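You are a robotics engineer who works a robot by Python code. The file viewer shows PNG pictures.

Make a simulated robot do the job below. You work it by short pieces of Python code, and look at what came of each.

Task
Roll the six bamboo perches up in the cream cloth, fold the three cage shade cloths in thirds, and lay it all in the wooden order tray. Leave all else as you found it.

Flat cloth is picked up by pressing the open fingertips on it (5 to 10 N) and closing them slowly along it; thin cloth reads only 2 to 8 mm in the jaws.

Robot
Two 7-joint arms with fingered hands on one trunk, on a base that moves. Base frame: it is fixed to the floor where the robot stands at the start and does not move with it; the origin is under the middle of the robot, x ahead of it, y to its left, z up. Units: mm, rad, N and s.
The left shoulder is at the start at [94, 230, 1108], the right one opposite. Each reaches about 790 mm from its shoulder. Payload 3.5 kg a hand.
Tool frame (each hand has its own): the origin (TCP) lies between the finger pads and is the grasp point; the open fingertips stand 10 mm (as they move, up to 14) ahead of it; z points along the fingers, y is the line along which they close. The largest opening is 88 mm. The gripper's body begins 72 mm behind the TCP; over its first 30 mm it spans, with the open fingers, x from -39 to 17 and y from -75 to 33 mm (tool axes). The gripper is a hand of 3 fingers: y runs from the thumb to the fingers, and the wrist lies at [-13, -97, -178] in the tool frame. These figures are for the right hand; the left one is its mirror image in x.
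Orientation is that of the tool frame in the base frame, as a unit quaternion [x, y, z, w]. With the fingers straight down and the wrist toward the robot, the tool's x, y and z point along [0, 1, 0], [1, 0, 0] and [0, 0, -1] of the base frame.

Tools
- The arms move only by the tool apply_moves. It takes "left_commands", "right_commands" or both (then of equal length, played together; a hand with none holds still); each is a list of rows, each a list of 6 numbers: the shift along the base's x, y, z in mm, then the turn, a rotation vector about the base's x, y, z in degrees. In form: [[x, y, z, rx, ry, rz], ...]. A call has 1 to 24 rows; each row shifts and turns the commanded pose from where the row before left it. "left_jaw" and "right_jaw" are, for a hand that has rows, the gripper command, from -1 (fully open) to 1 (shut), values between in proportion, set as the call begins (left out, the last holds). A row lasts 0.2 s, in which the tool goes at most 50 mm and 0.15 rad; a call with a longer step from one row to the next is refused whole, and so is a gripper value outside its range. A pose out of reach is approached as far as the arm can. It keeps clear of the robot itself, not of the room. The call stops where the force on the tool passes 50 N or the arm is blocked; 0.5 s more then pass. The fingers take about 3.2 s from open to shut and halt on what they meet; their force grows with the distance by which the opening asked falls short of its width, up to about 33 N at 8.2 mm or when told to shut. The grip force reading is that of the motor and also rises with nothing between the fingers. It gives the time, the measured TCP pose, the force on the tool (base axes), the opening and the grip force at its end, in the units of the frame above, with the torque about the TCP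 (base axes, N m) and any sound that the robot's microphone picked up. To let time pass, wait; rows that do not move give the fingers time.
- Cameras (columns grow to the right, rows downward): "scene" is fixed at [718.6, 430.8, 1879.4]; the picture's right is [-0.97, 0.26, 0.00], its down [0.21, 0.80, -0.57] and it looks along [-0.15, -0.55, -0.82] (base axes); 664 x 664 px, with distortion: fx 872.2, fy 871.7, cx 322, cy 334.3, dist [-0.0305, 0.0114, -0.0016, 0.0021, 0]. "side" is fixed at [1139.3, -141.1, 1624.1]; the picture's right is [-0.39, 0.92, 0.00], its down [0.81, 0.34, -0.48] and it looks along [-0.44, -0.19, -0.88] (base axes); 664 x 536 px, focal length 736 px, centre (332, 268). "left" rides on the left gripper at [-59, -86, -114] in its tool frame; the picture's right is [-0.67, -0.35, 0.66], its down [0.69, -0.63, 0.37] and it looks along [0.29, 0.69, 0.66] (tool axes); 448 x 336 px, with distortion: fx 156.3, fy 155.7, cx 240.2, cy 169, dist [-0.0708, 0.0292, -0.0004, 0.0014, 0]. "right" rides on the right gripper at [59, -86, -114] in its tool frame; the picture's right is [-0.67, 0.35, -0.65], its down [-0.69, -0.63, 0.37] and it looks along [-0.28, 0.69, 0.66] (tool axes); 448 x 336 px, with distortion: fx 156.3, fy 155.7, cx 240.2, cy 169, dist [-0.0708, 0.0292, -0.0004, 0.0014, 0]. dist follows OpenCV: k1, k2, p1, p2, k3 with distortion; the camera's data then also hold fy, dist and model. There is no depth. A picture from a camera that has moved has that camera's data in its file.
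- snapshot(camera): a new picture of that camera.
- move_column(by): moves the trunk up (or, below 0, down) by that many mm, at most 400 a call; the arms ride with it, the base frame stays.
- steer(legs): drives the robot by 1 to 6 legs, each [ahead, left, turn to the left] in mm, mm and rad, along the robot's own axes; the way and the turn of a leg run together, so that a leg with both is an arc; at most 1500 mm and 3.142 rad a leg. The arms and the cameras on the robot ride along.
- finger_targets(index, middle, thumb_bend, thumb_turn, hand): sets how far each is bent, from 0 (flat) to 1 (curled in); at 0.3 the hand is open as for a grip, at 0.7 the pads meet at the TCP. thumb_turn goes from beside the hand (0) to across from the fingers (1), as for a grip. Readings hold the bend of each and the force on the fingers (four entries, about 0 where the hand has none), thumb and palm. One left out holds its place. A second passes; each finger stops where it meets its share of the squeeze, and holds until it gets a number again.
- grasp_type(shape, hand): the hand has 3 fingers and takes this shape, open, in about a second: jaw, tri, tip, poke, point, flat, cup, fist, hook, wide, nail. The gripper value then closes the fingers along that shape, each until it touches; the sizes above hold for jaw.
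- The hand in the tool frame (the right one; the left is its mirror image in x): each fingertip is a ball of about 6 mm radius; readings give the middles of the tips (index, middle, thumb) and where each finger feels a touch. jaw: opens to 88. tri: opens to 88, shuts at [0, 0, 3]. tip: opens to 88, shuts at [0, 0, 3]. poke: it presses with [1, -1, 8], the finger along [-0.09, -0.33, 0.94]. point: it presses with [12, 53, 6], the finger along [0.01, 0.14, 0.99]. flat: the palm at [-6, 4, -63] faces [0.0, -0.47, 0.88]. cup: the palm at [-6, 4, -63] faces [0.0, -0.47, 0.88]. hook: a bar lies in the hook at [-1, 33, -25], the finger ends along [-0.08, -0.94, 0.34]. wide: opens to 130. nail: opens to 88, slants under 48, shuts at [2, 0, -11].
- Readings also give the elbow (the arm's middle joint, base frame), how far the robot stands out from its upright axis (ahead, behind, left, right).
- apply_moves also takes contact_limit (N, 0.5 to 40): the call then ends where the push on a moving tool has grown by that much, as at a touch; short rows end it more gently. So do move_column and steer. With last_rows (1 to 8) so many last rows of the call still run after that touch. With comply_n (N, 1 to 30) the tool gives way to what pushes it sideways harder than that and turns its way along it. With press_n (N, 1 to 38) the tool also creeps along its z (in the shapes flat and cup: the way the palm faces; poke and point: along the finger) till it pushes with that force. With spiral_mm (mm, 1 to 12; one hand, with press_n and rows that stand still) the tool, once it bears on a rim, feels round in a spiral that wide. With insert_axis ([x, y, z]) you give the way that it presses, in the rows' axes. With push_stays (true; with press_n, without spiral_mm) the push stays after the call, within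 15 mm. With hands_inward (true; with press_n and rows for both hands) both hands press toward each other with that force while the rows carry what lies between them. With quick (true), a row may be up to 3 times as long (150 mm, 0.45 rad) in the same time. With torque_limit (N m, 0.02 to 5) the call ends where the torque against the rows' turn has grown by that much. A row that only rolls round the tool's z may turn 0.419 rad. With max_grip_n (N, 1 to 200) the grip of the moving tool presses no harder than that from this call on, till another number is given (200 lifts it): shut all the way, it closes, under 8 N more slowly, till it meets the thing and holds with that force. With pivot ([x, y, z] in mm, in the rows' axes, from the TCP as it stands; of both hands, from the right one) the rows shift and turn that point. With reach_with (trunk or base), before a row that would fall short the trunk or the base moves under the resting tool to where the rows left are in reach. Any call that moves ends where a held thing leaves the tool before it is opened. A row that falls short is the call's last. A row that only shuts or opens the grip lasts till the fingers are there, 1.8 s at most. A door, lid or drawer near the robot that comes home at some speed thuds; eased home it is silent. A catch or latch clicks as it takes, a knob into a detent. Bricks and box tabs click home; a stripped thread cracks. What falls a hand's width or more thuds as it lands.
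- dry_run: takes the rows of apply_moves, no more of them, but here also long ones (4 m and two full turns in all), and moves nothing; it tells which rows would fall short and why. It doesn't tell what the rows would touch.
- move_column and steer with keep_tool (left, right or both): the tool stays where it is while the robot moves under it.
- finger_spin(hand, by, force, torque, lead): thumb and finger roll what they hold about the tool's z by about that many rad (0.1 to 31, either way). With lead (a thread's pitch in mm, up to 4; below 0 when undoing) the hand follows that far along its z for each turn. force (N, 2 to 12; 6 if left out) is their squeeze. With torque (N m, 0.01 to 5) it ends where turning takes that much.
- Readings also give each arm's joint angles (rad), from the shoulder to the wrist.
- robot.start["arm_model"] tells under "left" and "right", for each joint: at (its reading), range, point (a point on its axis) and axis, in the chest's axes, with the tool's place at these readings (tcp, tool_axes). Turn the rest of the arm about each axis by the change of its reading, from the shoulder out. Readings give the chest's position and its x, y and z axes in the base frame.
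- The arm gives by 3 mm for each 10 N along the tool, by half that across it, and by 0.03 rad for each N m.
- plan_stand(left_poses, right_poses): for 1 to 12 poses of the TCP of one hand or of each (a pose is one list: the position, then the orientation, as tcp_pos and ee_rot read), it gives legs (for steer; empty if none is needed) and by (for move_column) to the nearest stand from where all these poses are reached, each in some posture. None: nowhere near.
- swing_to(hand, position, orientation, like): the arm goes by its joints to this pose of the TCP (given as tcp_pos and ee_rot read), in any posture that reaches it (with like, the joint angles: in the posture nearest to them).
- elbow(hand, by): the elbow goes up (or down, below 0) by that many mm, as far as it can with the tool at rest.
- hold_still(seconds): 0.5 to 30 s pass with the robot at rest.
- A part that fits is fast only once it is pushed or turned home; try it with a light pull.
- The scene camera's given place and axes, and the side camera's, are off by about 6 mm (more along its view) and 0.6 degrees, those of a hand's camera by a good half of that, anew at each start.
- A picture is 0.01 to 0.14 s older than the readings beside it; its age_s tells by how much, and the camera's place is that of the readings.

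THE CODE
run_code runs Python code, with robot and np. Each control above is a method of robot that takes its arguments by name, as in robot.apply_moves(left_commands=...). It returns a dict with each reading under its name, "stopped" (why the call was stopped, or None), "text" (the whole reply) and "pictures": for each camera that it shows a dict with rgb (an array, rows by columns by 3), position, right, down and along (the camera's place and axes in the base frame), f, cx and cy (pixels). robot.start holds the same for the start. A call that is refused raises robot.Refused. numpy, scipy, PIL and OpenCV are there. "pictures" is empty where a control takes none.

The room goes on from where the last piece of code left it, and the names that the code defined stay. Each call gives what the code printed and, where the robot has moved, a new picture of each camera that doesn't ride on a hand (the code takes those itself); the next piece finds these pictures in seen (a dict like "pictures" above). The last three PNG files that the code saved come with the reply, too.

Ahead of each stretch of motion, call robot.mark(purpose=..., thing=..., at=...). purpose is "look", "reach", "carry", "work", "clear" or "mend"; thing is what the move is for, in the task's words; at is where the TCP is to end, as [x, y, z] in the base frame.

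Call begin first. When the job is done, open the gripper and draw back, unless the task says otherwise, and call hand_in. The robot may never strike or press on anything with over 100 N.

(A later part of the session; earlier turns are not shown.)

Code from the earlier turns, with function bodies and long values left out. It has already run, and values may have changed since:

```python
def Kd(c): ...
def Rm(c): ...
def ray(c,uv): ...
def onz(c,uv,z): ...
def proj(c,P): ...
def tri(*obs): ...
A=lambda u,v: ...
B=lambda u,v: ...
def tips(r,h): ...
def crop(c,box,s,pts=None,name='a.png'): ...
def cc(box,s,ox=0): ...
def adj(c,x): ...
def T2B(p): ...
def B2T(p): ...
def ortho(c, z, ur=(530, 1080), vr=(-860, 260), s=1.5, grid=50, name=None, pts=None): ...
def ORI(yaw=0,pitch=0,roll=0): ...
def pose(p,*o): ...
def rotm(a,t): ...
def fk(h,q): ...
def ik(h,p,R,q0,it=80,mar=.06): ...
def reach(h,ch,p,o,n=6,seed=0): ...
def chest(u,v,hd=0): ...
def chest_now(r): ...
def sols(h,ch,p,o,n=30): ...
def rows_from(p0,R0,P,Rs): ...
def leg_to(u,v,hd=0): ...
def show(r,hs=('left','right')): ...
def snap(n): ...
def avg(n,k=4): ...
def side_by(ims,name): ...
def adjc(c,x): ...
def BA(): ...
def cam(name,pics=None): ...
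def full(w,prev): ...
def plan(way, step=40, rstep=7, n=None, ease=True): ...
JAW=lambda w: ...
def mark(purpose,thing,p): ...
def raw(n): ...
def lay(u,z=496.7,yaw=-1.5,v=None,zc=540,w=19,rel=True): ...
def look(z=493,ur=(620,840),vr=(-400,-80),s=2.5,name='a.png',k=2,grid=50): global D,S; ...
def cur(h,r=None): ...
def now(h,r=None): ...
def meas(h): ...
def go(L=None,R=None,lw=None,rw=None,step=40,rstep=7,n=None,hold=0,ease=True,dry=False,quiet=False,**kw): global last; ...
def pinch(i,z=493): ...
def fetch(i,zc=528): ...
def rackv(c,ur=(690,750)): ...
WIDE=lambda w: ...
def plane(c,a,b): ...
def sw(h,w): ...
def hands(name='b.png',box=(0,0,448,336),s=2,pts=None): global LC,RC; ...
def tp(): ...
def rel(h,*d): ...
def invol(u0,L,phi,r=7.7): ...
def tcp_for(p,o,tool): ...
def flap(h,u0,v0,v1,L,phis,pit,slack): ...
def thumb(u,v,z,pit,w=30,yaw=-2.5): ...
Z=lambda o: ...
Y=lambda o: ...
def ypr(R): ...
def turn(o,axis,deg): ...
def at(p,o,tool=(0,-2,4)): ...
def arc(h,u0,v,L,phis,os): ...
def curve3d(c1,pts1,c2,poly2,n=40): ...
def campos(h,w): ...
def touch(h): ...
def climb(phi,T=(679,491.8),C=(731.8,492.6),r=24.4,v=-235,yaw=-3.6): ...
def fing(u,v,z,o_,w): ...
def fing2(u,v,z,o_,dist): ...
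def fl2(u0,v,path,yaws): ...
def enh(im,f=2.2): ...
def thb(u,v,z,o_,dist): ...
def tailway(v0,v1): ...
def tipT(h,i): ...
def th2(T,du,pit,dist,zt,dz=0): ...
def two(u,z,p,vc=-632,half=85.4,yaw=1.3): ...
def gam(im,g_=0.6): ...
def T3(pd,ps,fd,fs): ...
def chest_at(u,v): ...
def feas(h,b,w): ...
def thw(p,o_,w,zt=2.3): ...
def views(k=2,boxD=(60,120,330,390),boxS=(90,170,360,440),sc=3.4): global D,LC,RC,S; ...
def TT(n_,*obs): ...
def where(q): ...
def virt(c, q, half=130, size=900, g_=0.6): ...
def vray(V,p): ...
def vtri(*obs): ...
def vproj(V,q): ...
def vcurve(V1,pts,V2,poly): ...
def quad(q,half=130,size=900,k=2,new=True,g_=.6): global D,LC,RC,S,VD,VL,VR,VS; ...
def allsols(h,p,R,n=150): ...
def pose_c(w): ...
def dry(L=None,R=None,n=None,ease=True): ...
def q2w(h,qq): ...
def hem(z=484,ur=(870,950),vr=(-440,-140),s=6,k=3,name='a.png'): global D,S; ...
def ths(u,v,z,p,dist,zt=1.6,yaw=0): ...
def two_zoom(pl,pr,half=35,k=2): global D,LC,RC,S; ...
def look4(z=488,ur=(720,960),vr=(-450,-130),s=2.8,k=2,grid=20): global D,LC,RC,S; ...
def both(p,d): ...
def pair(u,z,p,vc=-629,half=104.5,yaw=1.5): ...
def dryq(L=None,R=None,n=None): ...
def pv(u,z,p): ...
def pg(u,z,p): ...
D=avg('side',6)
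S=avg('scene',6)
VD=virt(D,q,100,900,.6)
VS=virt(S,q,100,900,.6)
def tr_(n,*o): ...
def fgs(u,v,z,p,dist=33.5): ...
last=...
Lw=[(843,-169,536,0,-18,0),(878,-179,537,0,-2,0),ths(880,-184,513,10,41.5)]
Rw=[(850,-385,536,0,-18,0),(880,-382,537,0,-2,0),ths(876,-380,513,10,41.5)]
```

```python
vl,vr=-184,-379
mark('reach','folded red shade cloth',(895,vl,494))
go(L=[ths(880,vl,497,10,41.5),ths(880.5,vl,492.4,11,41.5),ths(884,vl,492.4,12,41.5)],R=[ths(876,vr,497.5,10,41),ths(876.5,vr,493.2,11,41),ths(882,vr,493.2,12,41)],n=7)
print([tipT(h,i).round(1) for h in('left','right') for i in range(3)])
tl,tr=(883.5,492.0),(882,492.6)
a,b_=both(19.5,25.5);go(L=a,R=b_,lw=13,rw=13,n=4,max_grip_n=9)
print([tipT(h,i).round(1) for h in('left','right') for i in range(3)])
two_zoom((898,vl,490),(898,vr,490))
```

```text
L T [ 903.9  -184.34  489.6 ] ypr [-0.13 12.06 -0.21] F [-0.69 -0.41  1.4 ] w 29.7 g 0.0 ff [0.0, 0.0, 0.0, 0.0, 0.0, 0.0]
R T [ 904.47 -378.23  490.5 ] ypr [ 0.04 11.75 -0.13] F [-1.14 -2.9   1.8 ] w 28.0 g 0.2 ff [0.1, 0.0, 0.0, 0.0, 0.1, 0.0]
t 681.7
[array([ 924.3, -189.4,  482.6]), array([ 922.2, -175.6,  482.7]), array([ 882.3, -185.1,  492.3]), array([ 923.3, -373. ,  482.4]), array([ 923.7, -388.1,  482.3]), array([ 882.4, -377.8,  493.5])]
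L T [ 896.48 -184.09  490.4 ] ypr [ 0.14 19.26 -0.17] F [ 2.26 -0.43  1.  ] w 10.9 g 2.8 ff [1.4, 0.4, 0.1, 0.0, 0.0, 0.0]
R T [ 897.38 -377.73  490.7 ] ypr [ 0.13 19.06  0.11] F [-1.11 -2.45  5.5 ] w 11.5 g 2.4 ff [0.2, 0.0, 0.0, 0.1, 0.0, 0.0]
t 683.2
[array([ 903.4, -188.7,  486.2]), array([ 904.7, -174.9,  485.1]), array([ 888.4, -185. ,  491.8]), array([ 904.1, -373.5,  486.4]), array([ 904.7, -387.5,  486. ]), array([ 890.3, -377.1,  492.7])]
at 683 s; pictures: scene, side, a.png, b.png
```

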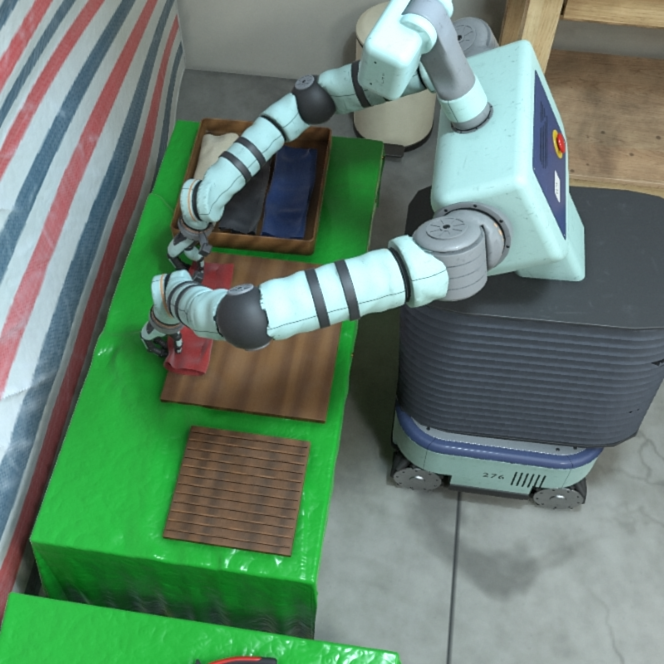

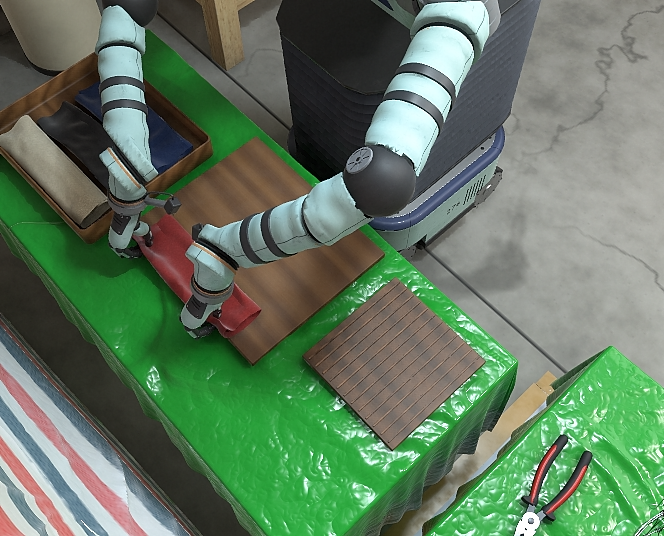

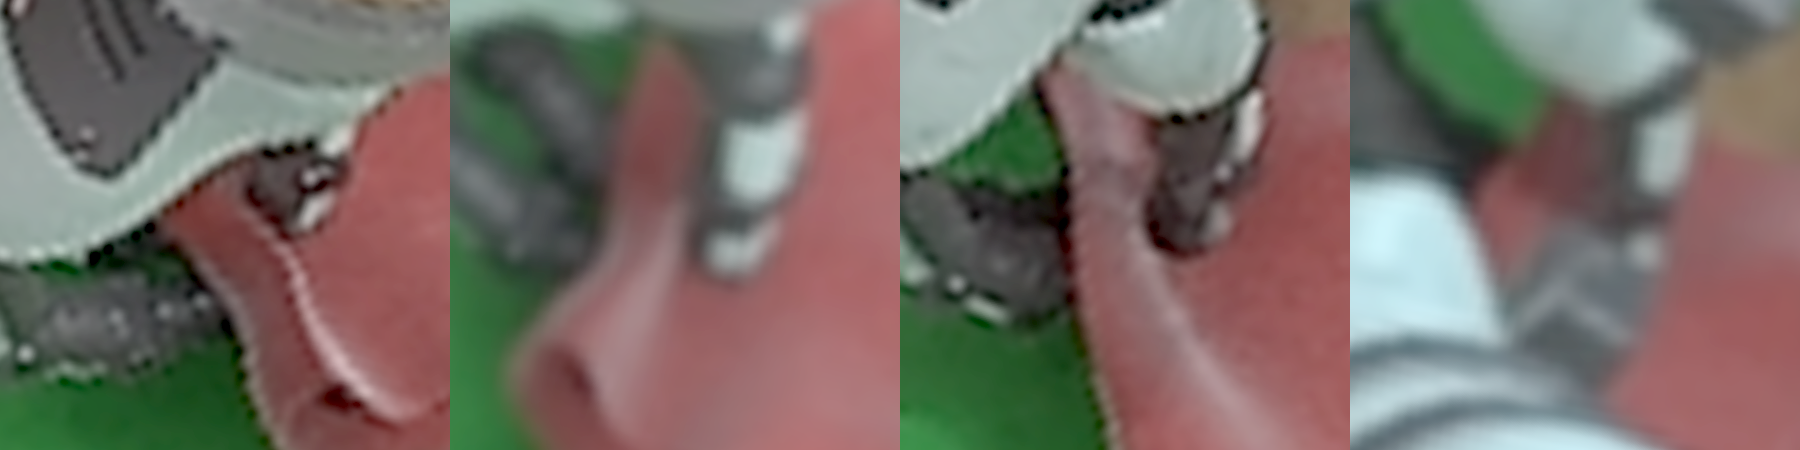

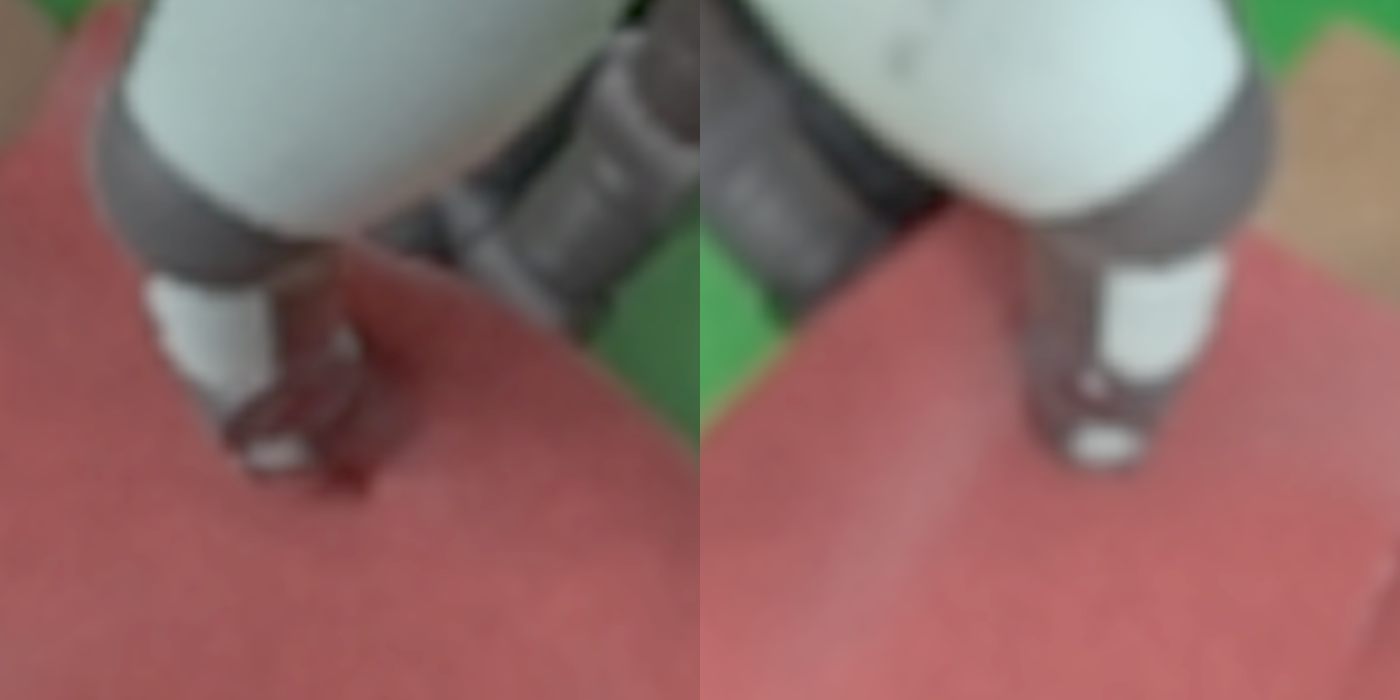

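```python
a,b_=both(3,25.5);go(L=a,R=b_,n=3,quiet=True)
print([tipT(h,i).round(1) for h in('left','right') for i in range(3)])
go(L=[(893.5,vl,494.6,0,6,0)],R=[(893.5,vr,494.8,0,6,0)],lw=0,rw=0,n=2,hold=2,max_grip_n=9)
two_zoom((893,vl,495),(895,vr,495),45)
```

```text
[array([ 903.2, -188.7,  489.4]), array([ 902.6, -174.6,  490.7]), array([ 883.9, -184.1,  492.1]), array([ 905.8, -374.4,  490.9]), array([ 905.5, -387.4,  491.1]), array([ 887.5, -378.3,  492.9])]
L T [ 893.5  -183.76  494.6 ] ypr [0.16 5.98 0.08] F [ 0.27  0.12 -0.1 ] w 6.4 g 9.0 ff [0.0, 0.0, 0.0, 0.0, 0.1, 0.0]
R T [ 895.62 -377.95  494.6 ] ypr [-0.02  5.5  -0.24] F [-1.65 -0.72  0.7 ] w 3.9 g 8.4 ff [0.0, 0.0, 0.1, 0.0, 0.0, 0.1]
t 685.7
at 686 s; pictures: scene, side, a.png, b.png
```

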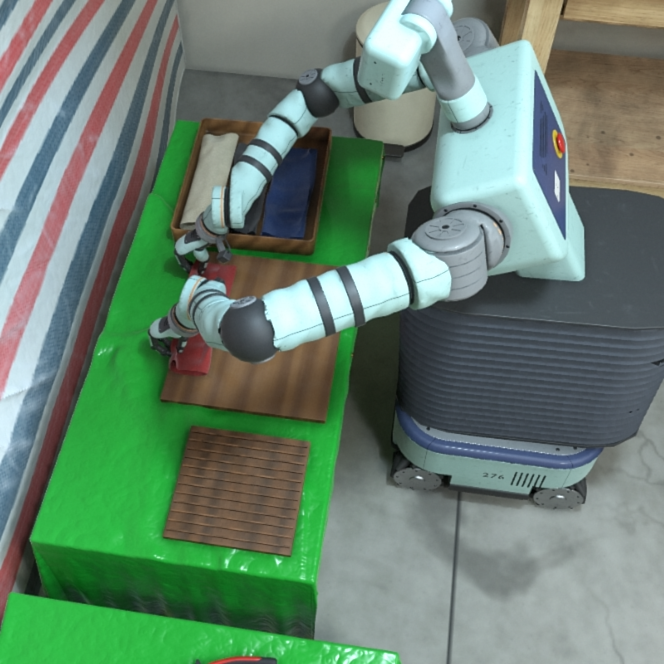

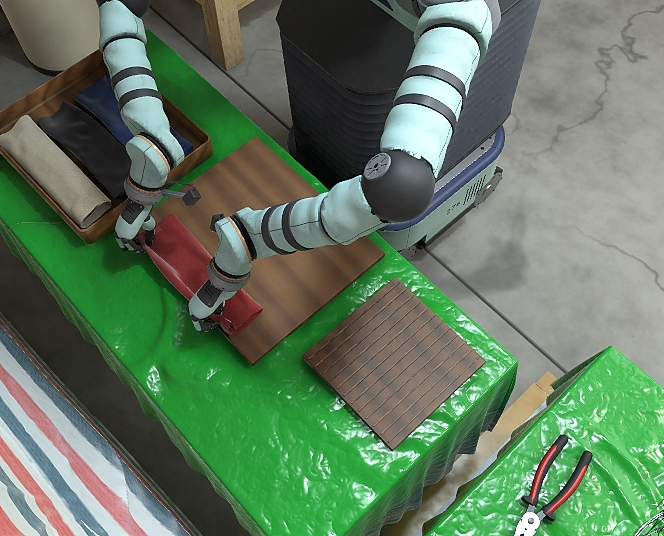

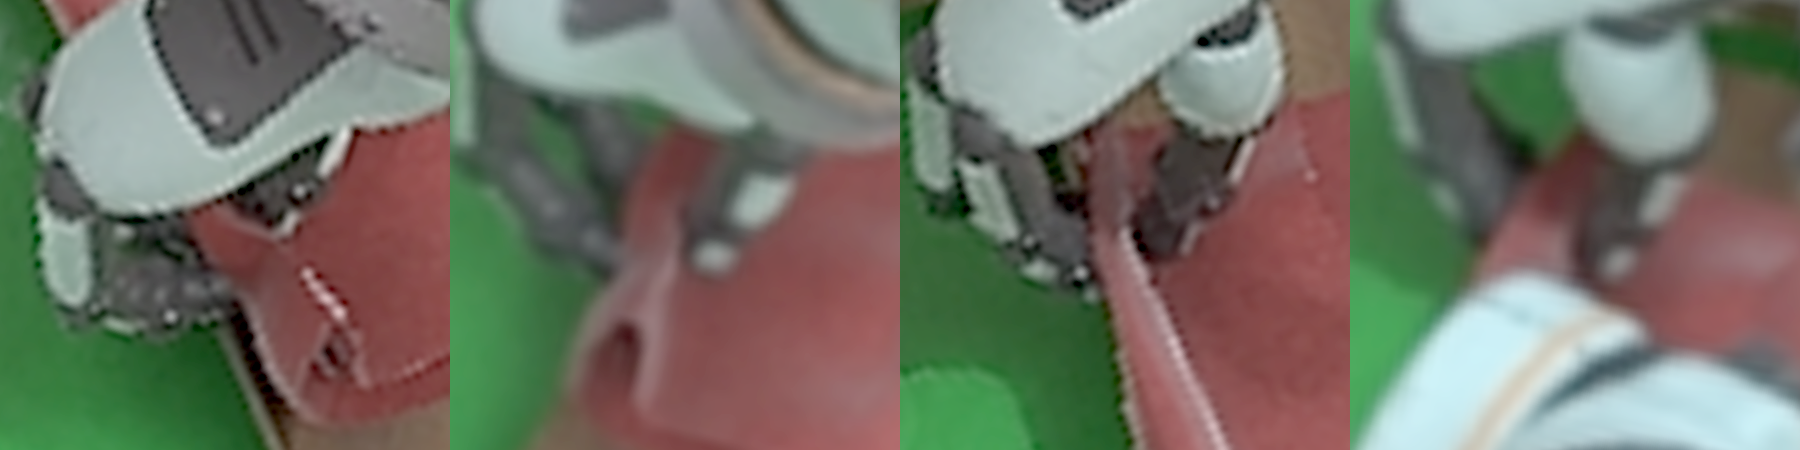

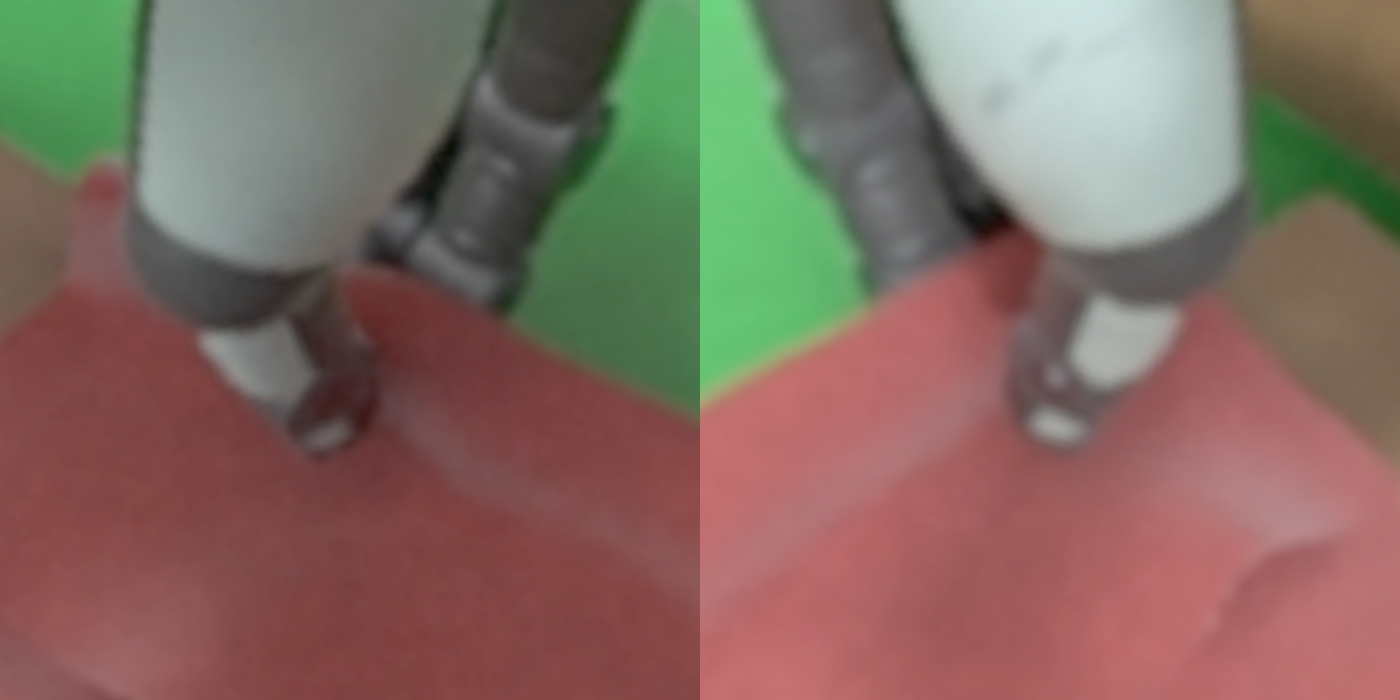

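```python
def pv(u,z,p): return (u,vl,z,0,p,0),(u,vr,z,0,p,0)
W=[pv(888,520,10),pv(866,553,8)]
mark('carry','folded red shade cloth',(835,-280,610))
if dry([w[0] for w in W],[w[1] for w in W],8):
    go(L=[w[0] for w in W],R=[w[1] for w in W],n=8)
    quad((860,-280,520),170)
    side_by([virt(c,p,60,600,.6)['im'] for c,p in((D,(852,-155,520)),(S,(852,-155,520)),(D,(858,-395,520)))],'c.png')
```

```text
8 ['every row is in reach']
L T [ 865.36 -184.05  552.9 ] ypr [ 0.11  7.92 -0.16] F [ 0.4   0.83 -1.8 ] w 6.4 g 9.0 ff [0.0, 0.0, 0.0, 0.0, 0.0, 0.0]
R T [ 867.83 -377.54  552.8 ] ypr [ 0.37  7.7  -0.01] F [-2.63 -1.48 -1.6 ] w 2.5 g 9.1 ff [0.0, 0.0, 0.0, 0.0, 0.0, 0.0]
t 687.8
at 693 s; pictures: scene, side, a.png, b.png, c.png
```

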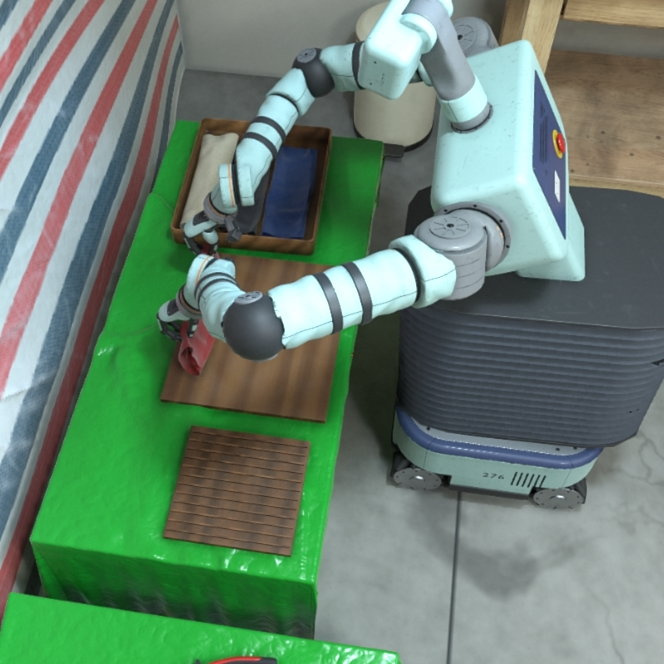

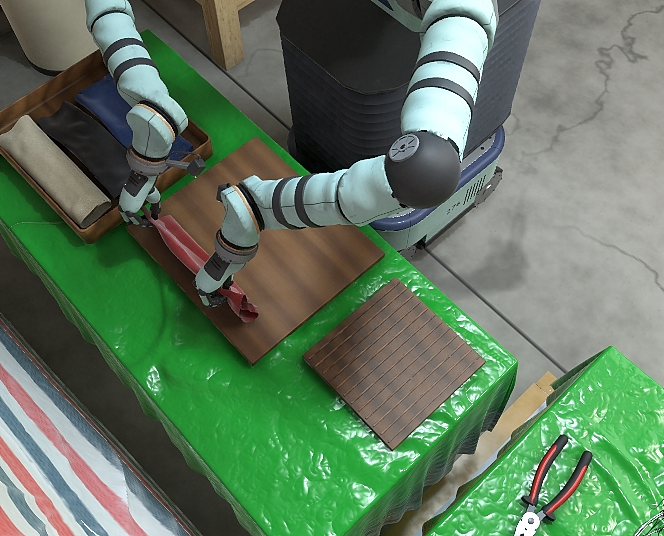

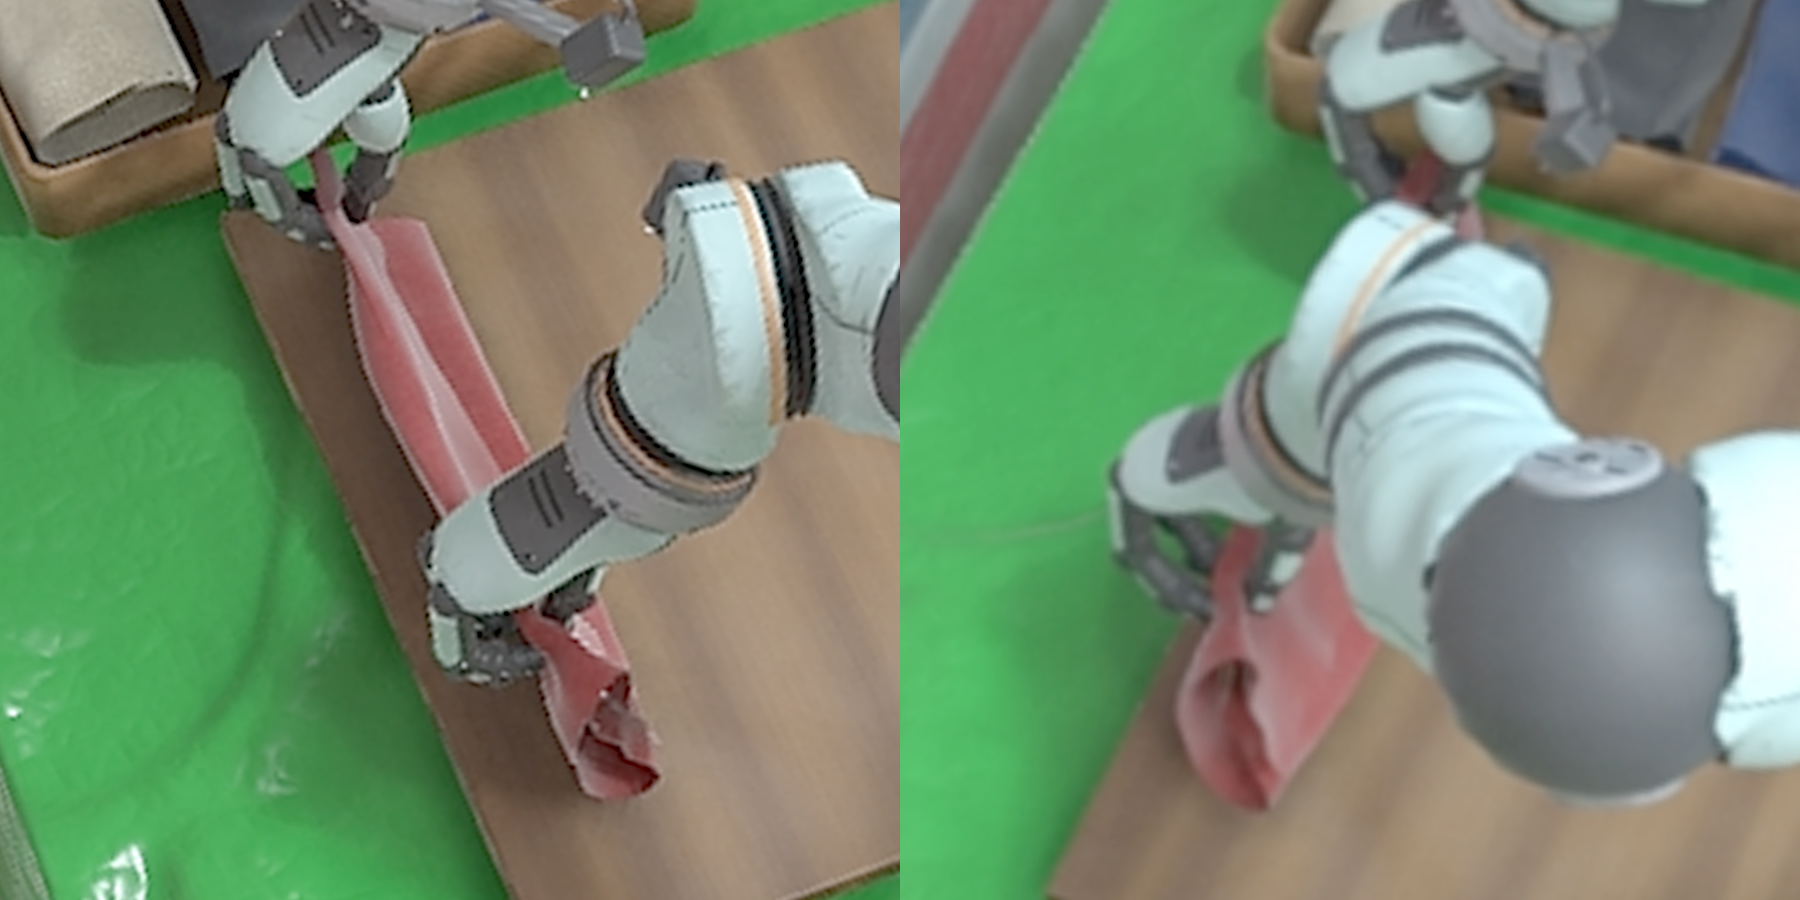

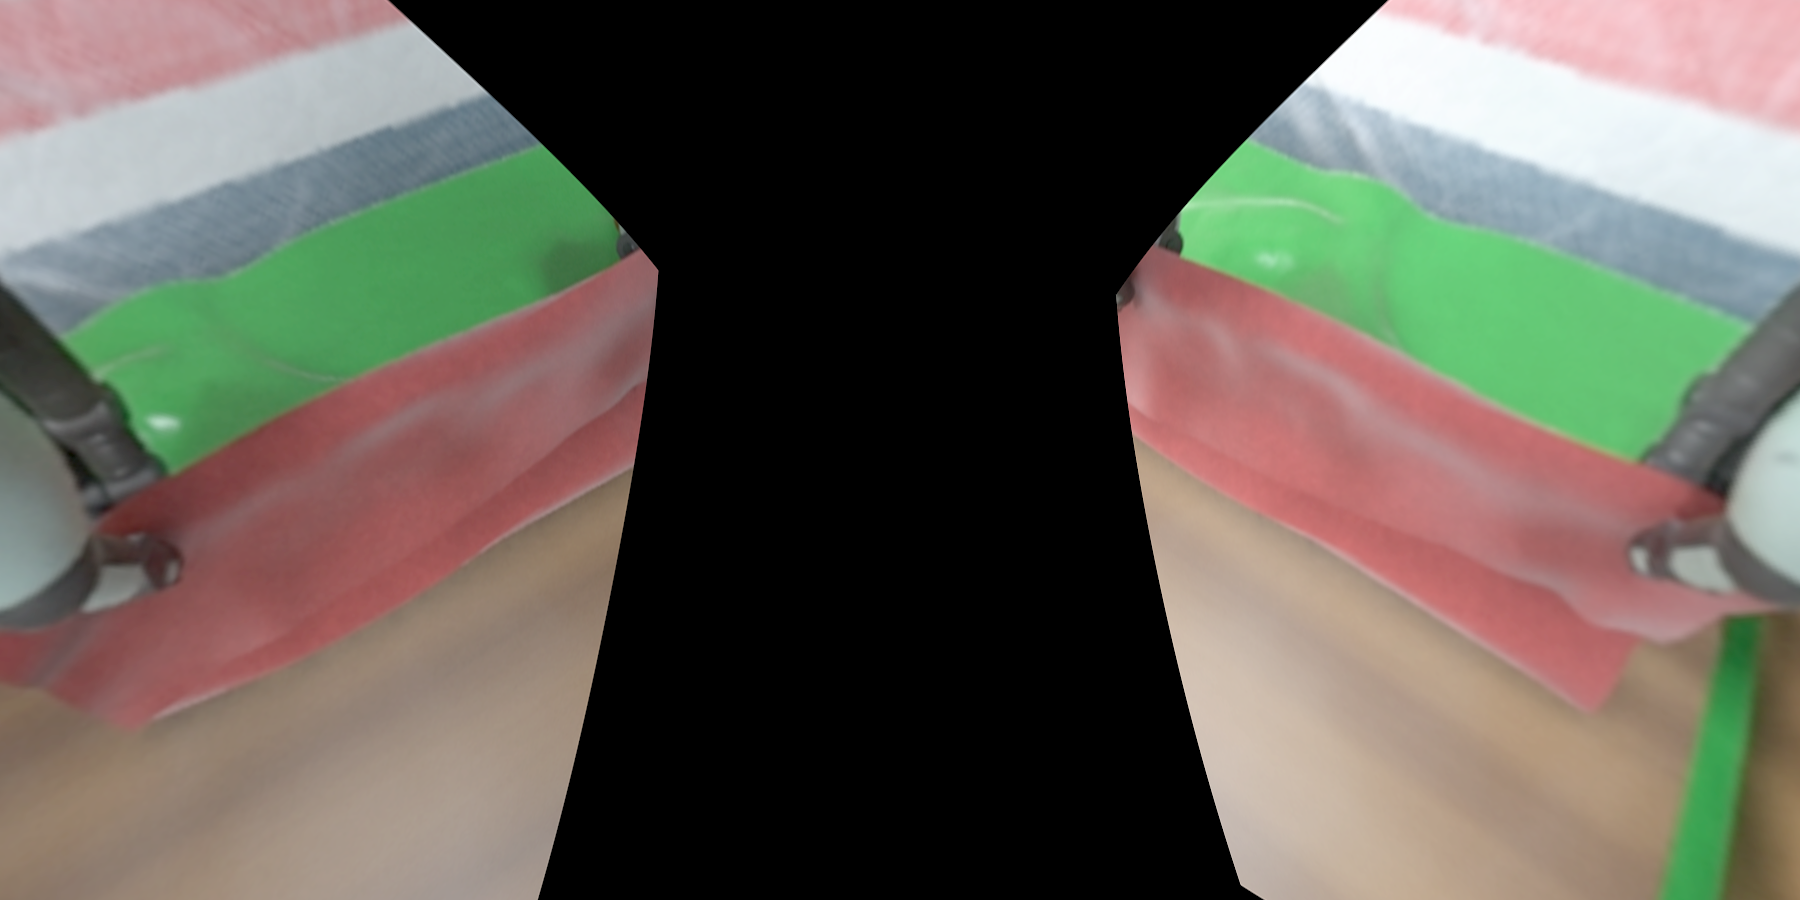

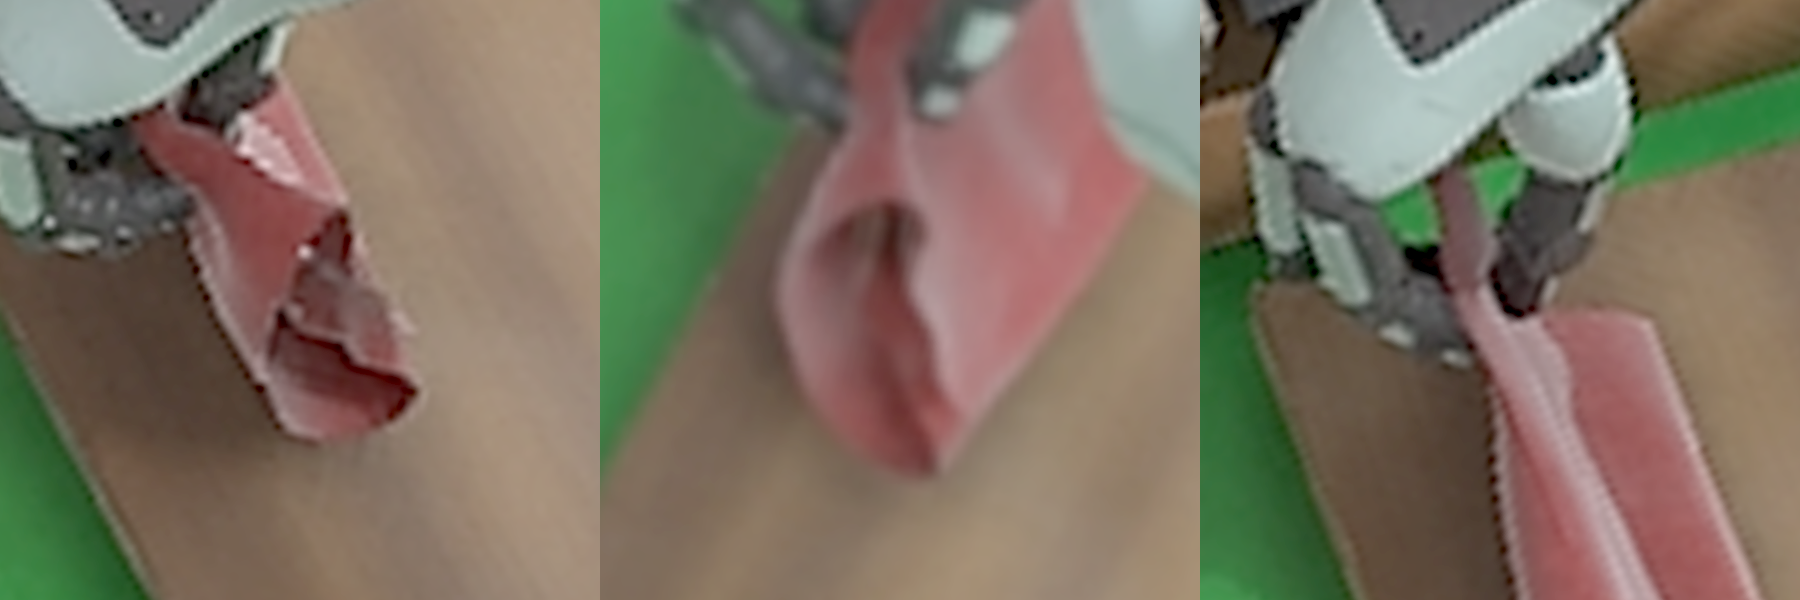

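```python
P0=meas('right')[:3]
tr_('low fold R',(VD,(420,222)),(VR,(690,712)))
tr_('flap corner R',(VR,(765,642)),(VD,(368,232)))
print(vcurve(VR,[(600,665),(500,600),(400,540),(300,480)],VD,[(420,222),(470,335),(528,450),(600,600),(660,770)]))
P0=meas('left')[:3]
tr_('low fold L',(VD,(660,772)),(VS,(372,805)))
quad((850,-390,520),55,k=4)
```

```text
low fold R [ 825.6 -398.3  492.2] [0.7, 0.7] 77
flap corner R [ 852.  -396.9  512.3] [6.6, 6.6] 48
[[ 824.6 -366.3  484.3    0.5]
 [ 826.1 -322.3  488.6    0.7]
 [ 826.  -276.2  492.4    0.4]
 [ 826.1 -226.1  495.     0.5]]
low fold L [ 834.  -137.3  495.5] [0.7, 0.7] 80
at 702 s; pictures: a.png, b.png
```

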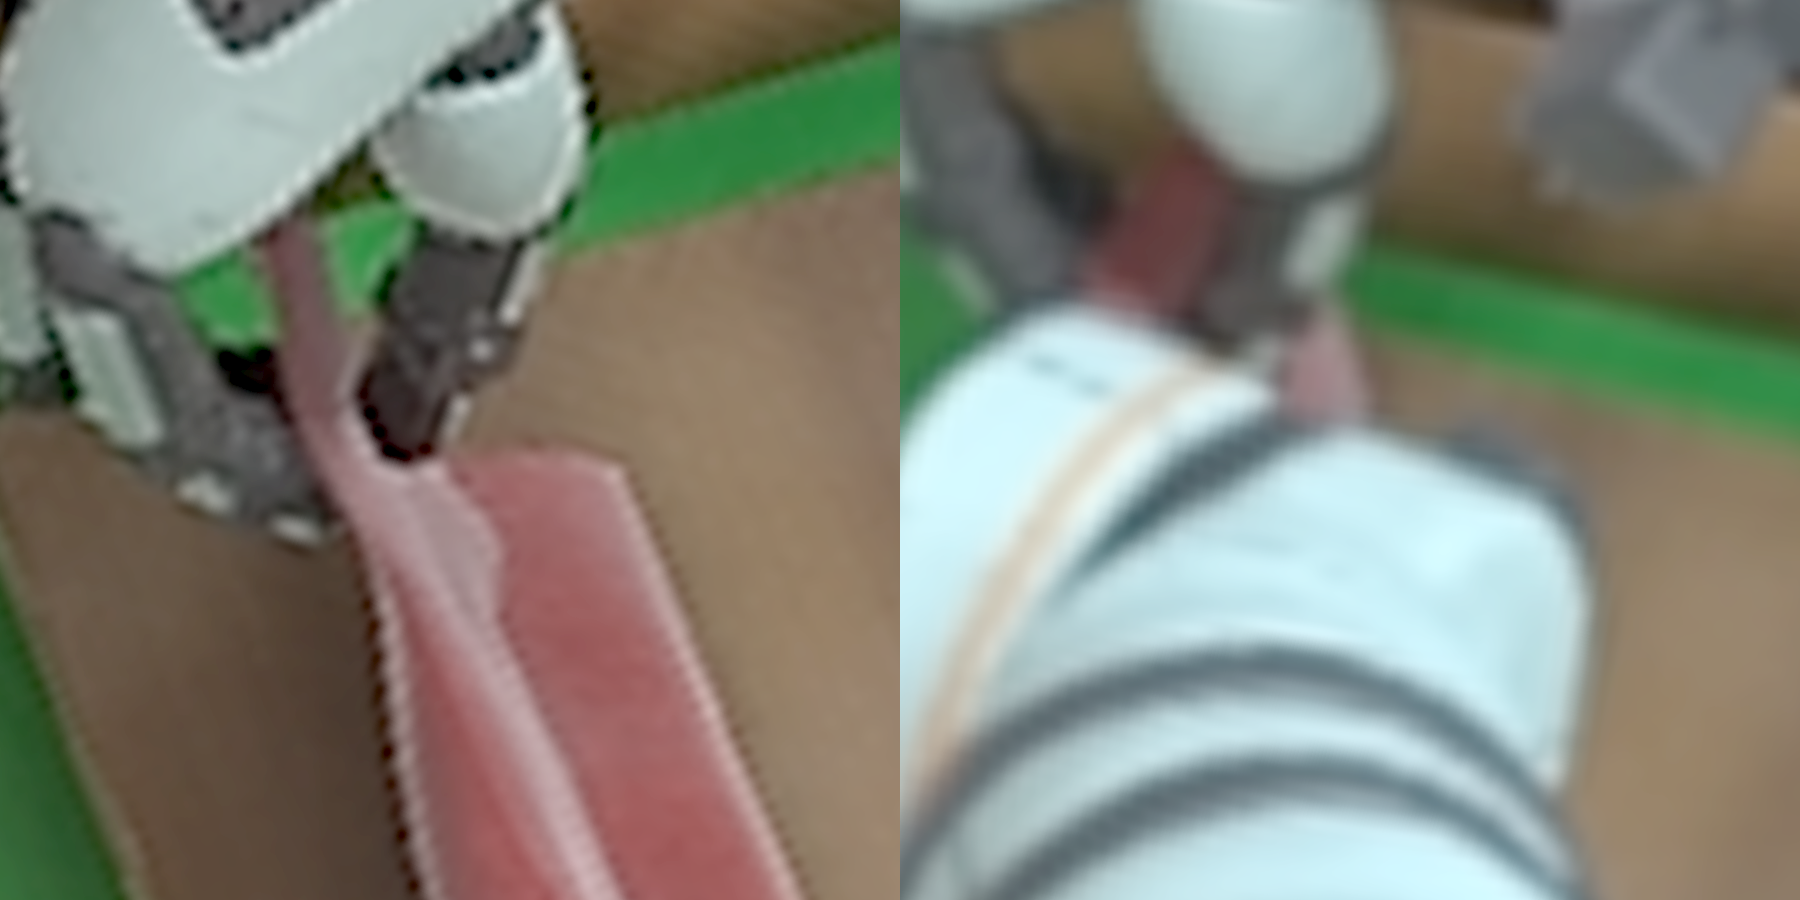

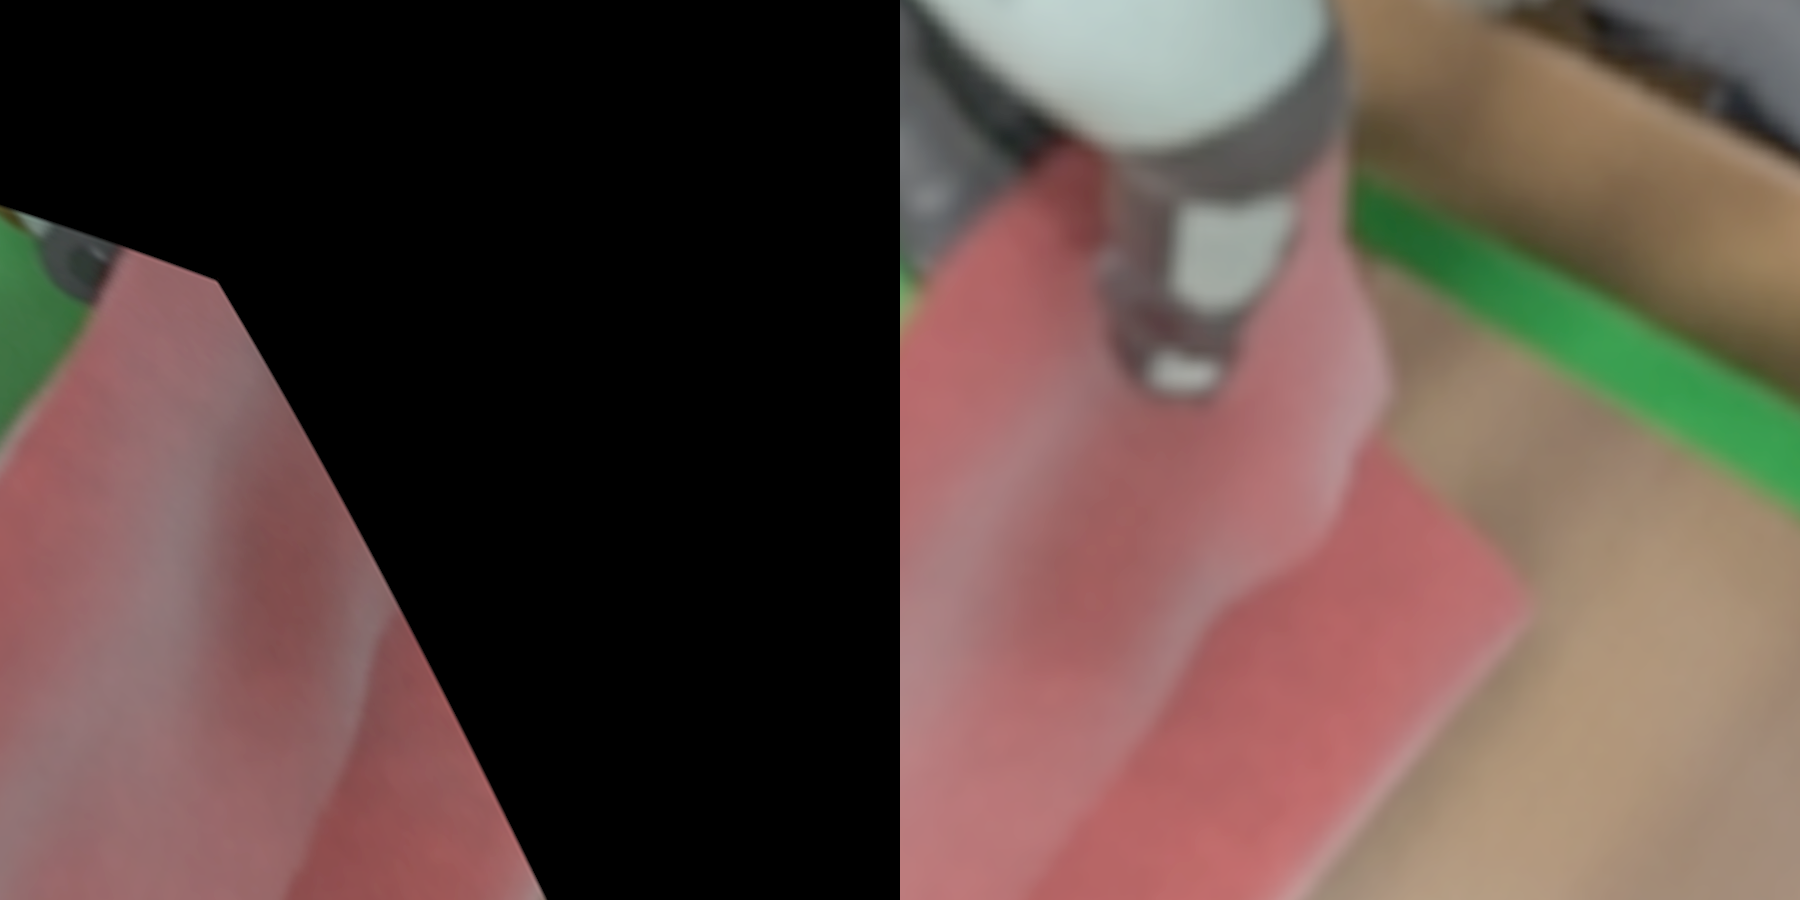

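```python
W=[pv(849,578,6),pv(840,596,5)]
go(L=[w[0] for w in W],R=[w[1] for w in W],n=5)
quad((835,-280,555),170,k=1)
P0=meas('right')[:3]
```

```text
L T [ 839.82 -183.53  595.7 ] ypr [0.16 4.9  0.06] F [-0.28  0.64 -0.9 ] w 6.2 g 9.1 ff [0.1, 0.0, 0.0, 0.0, 0.0, 0.0]
R T [ 842.45 -378.15  595.7 ] ypr [ 0.41  4.96 -0.02] F [-1.69 -2.38 -1.1 ] w 2.5 g 9.0 ff [0.0, 0.0, 0.0, 0.0, 0.1, 0.1]
t 703.2
at 704 s; pictures: scene, side, a.png, b.png
```

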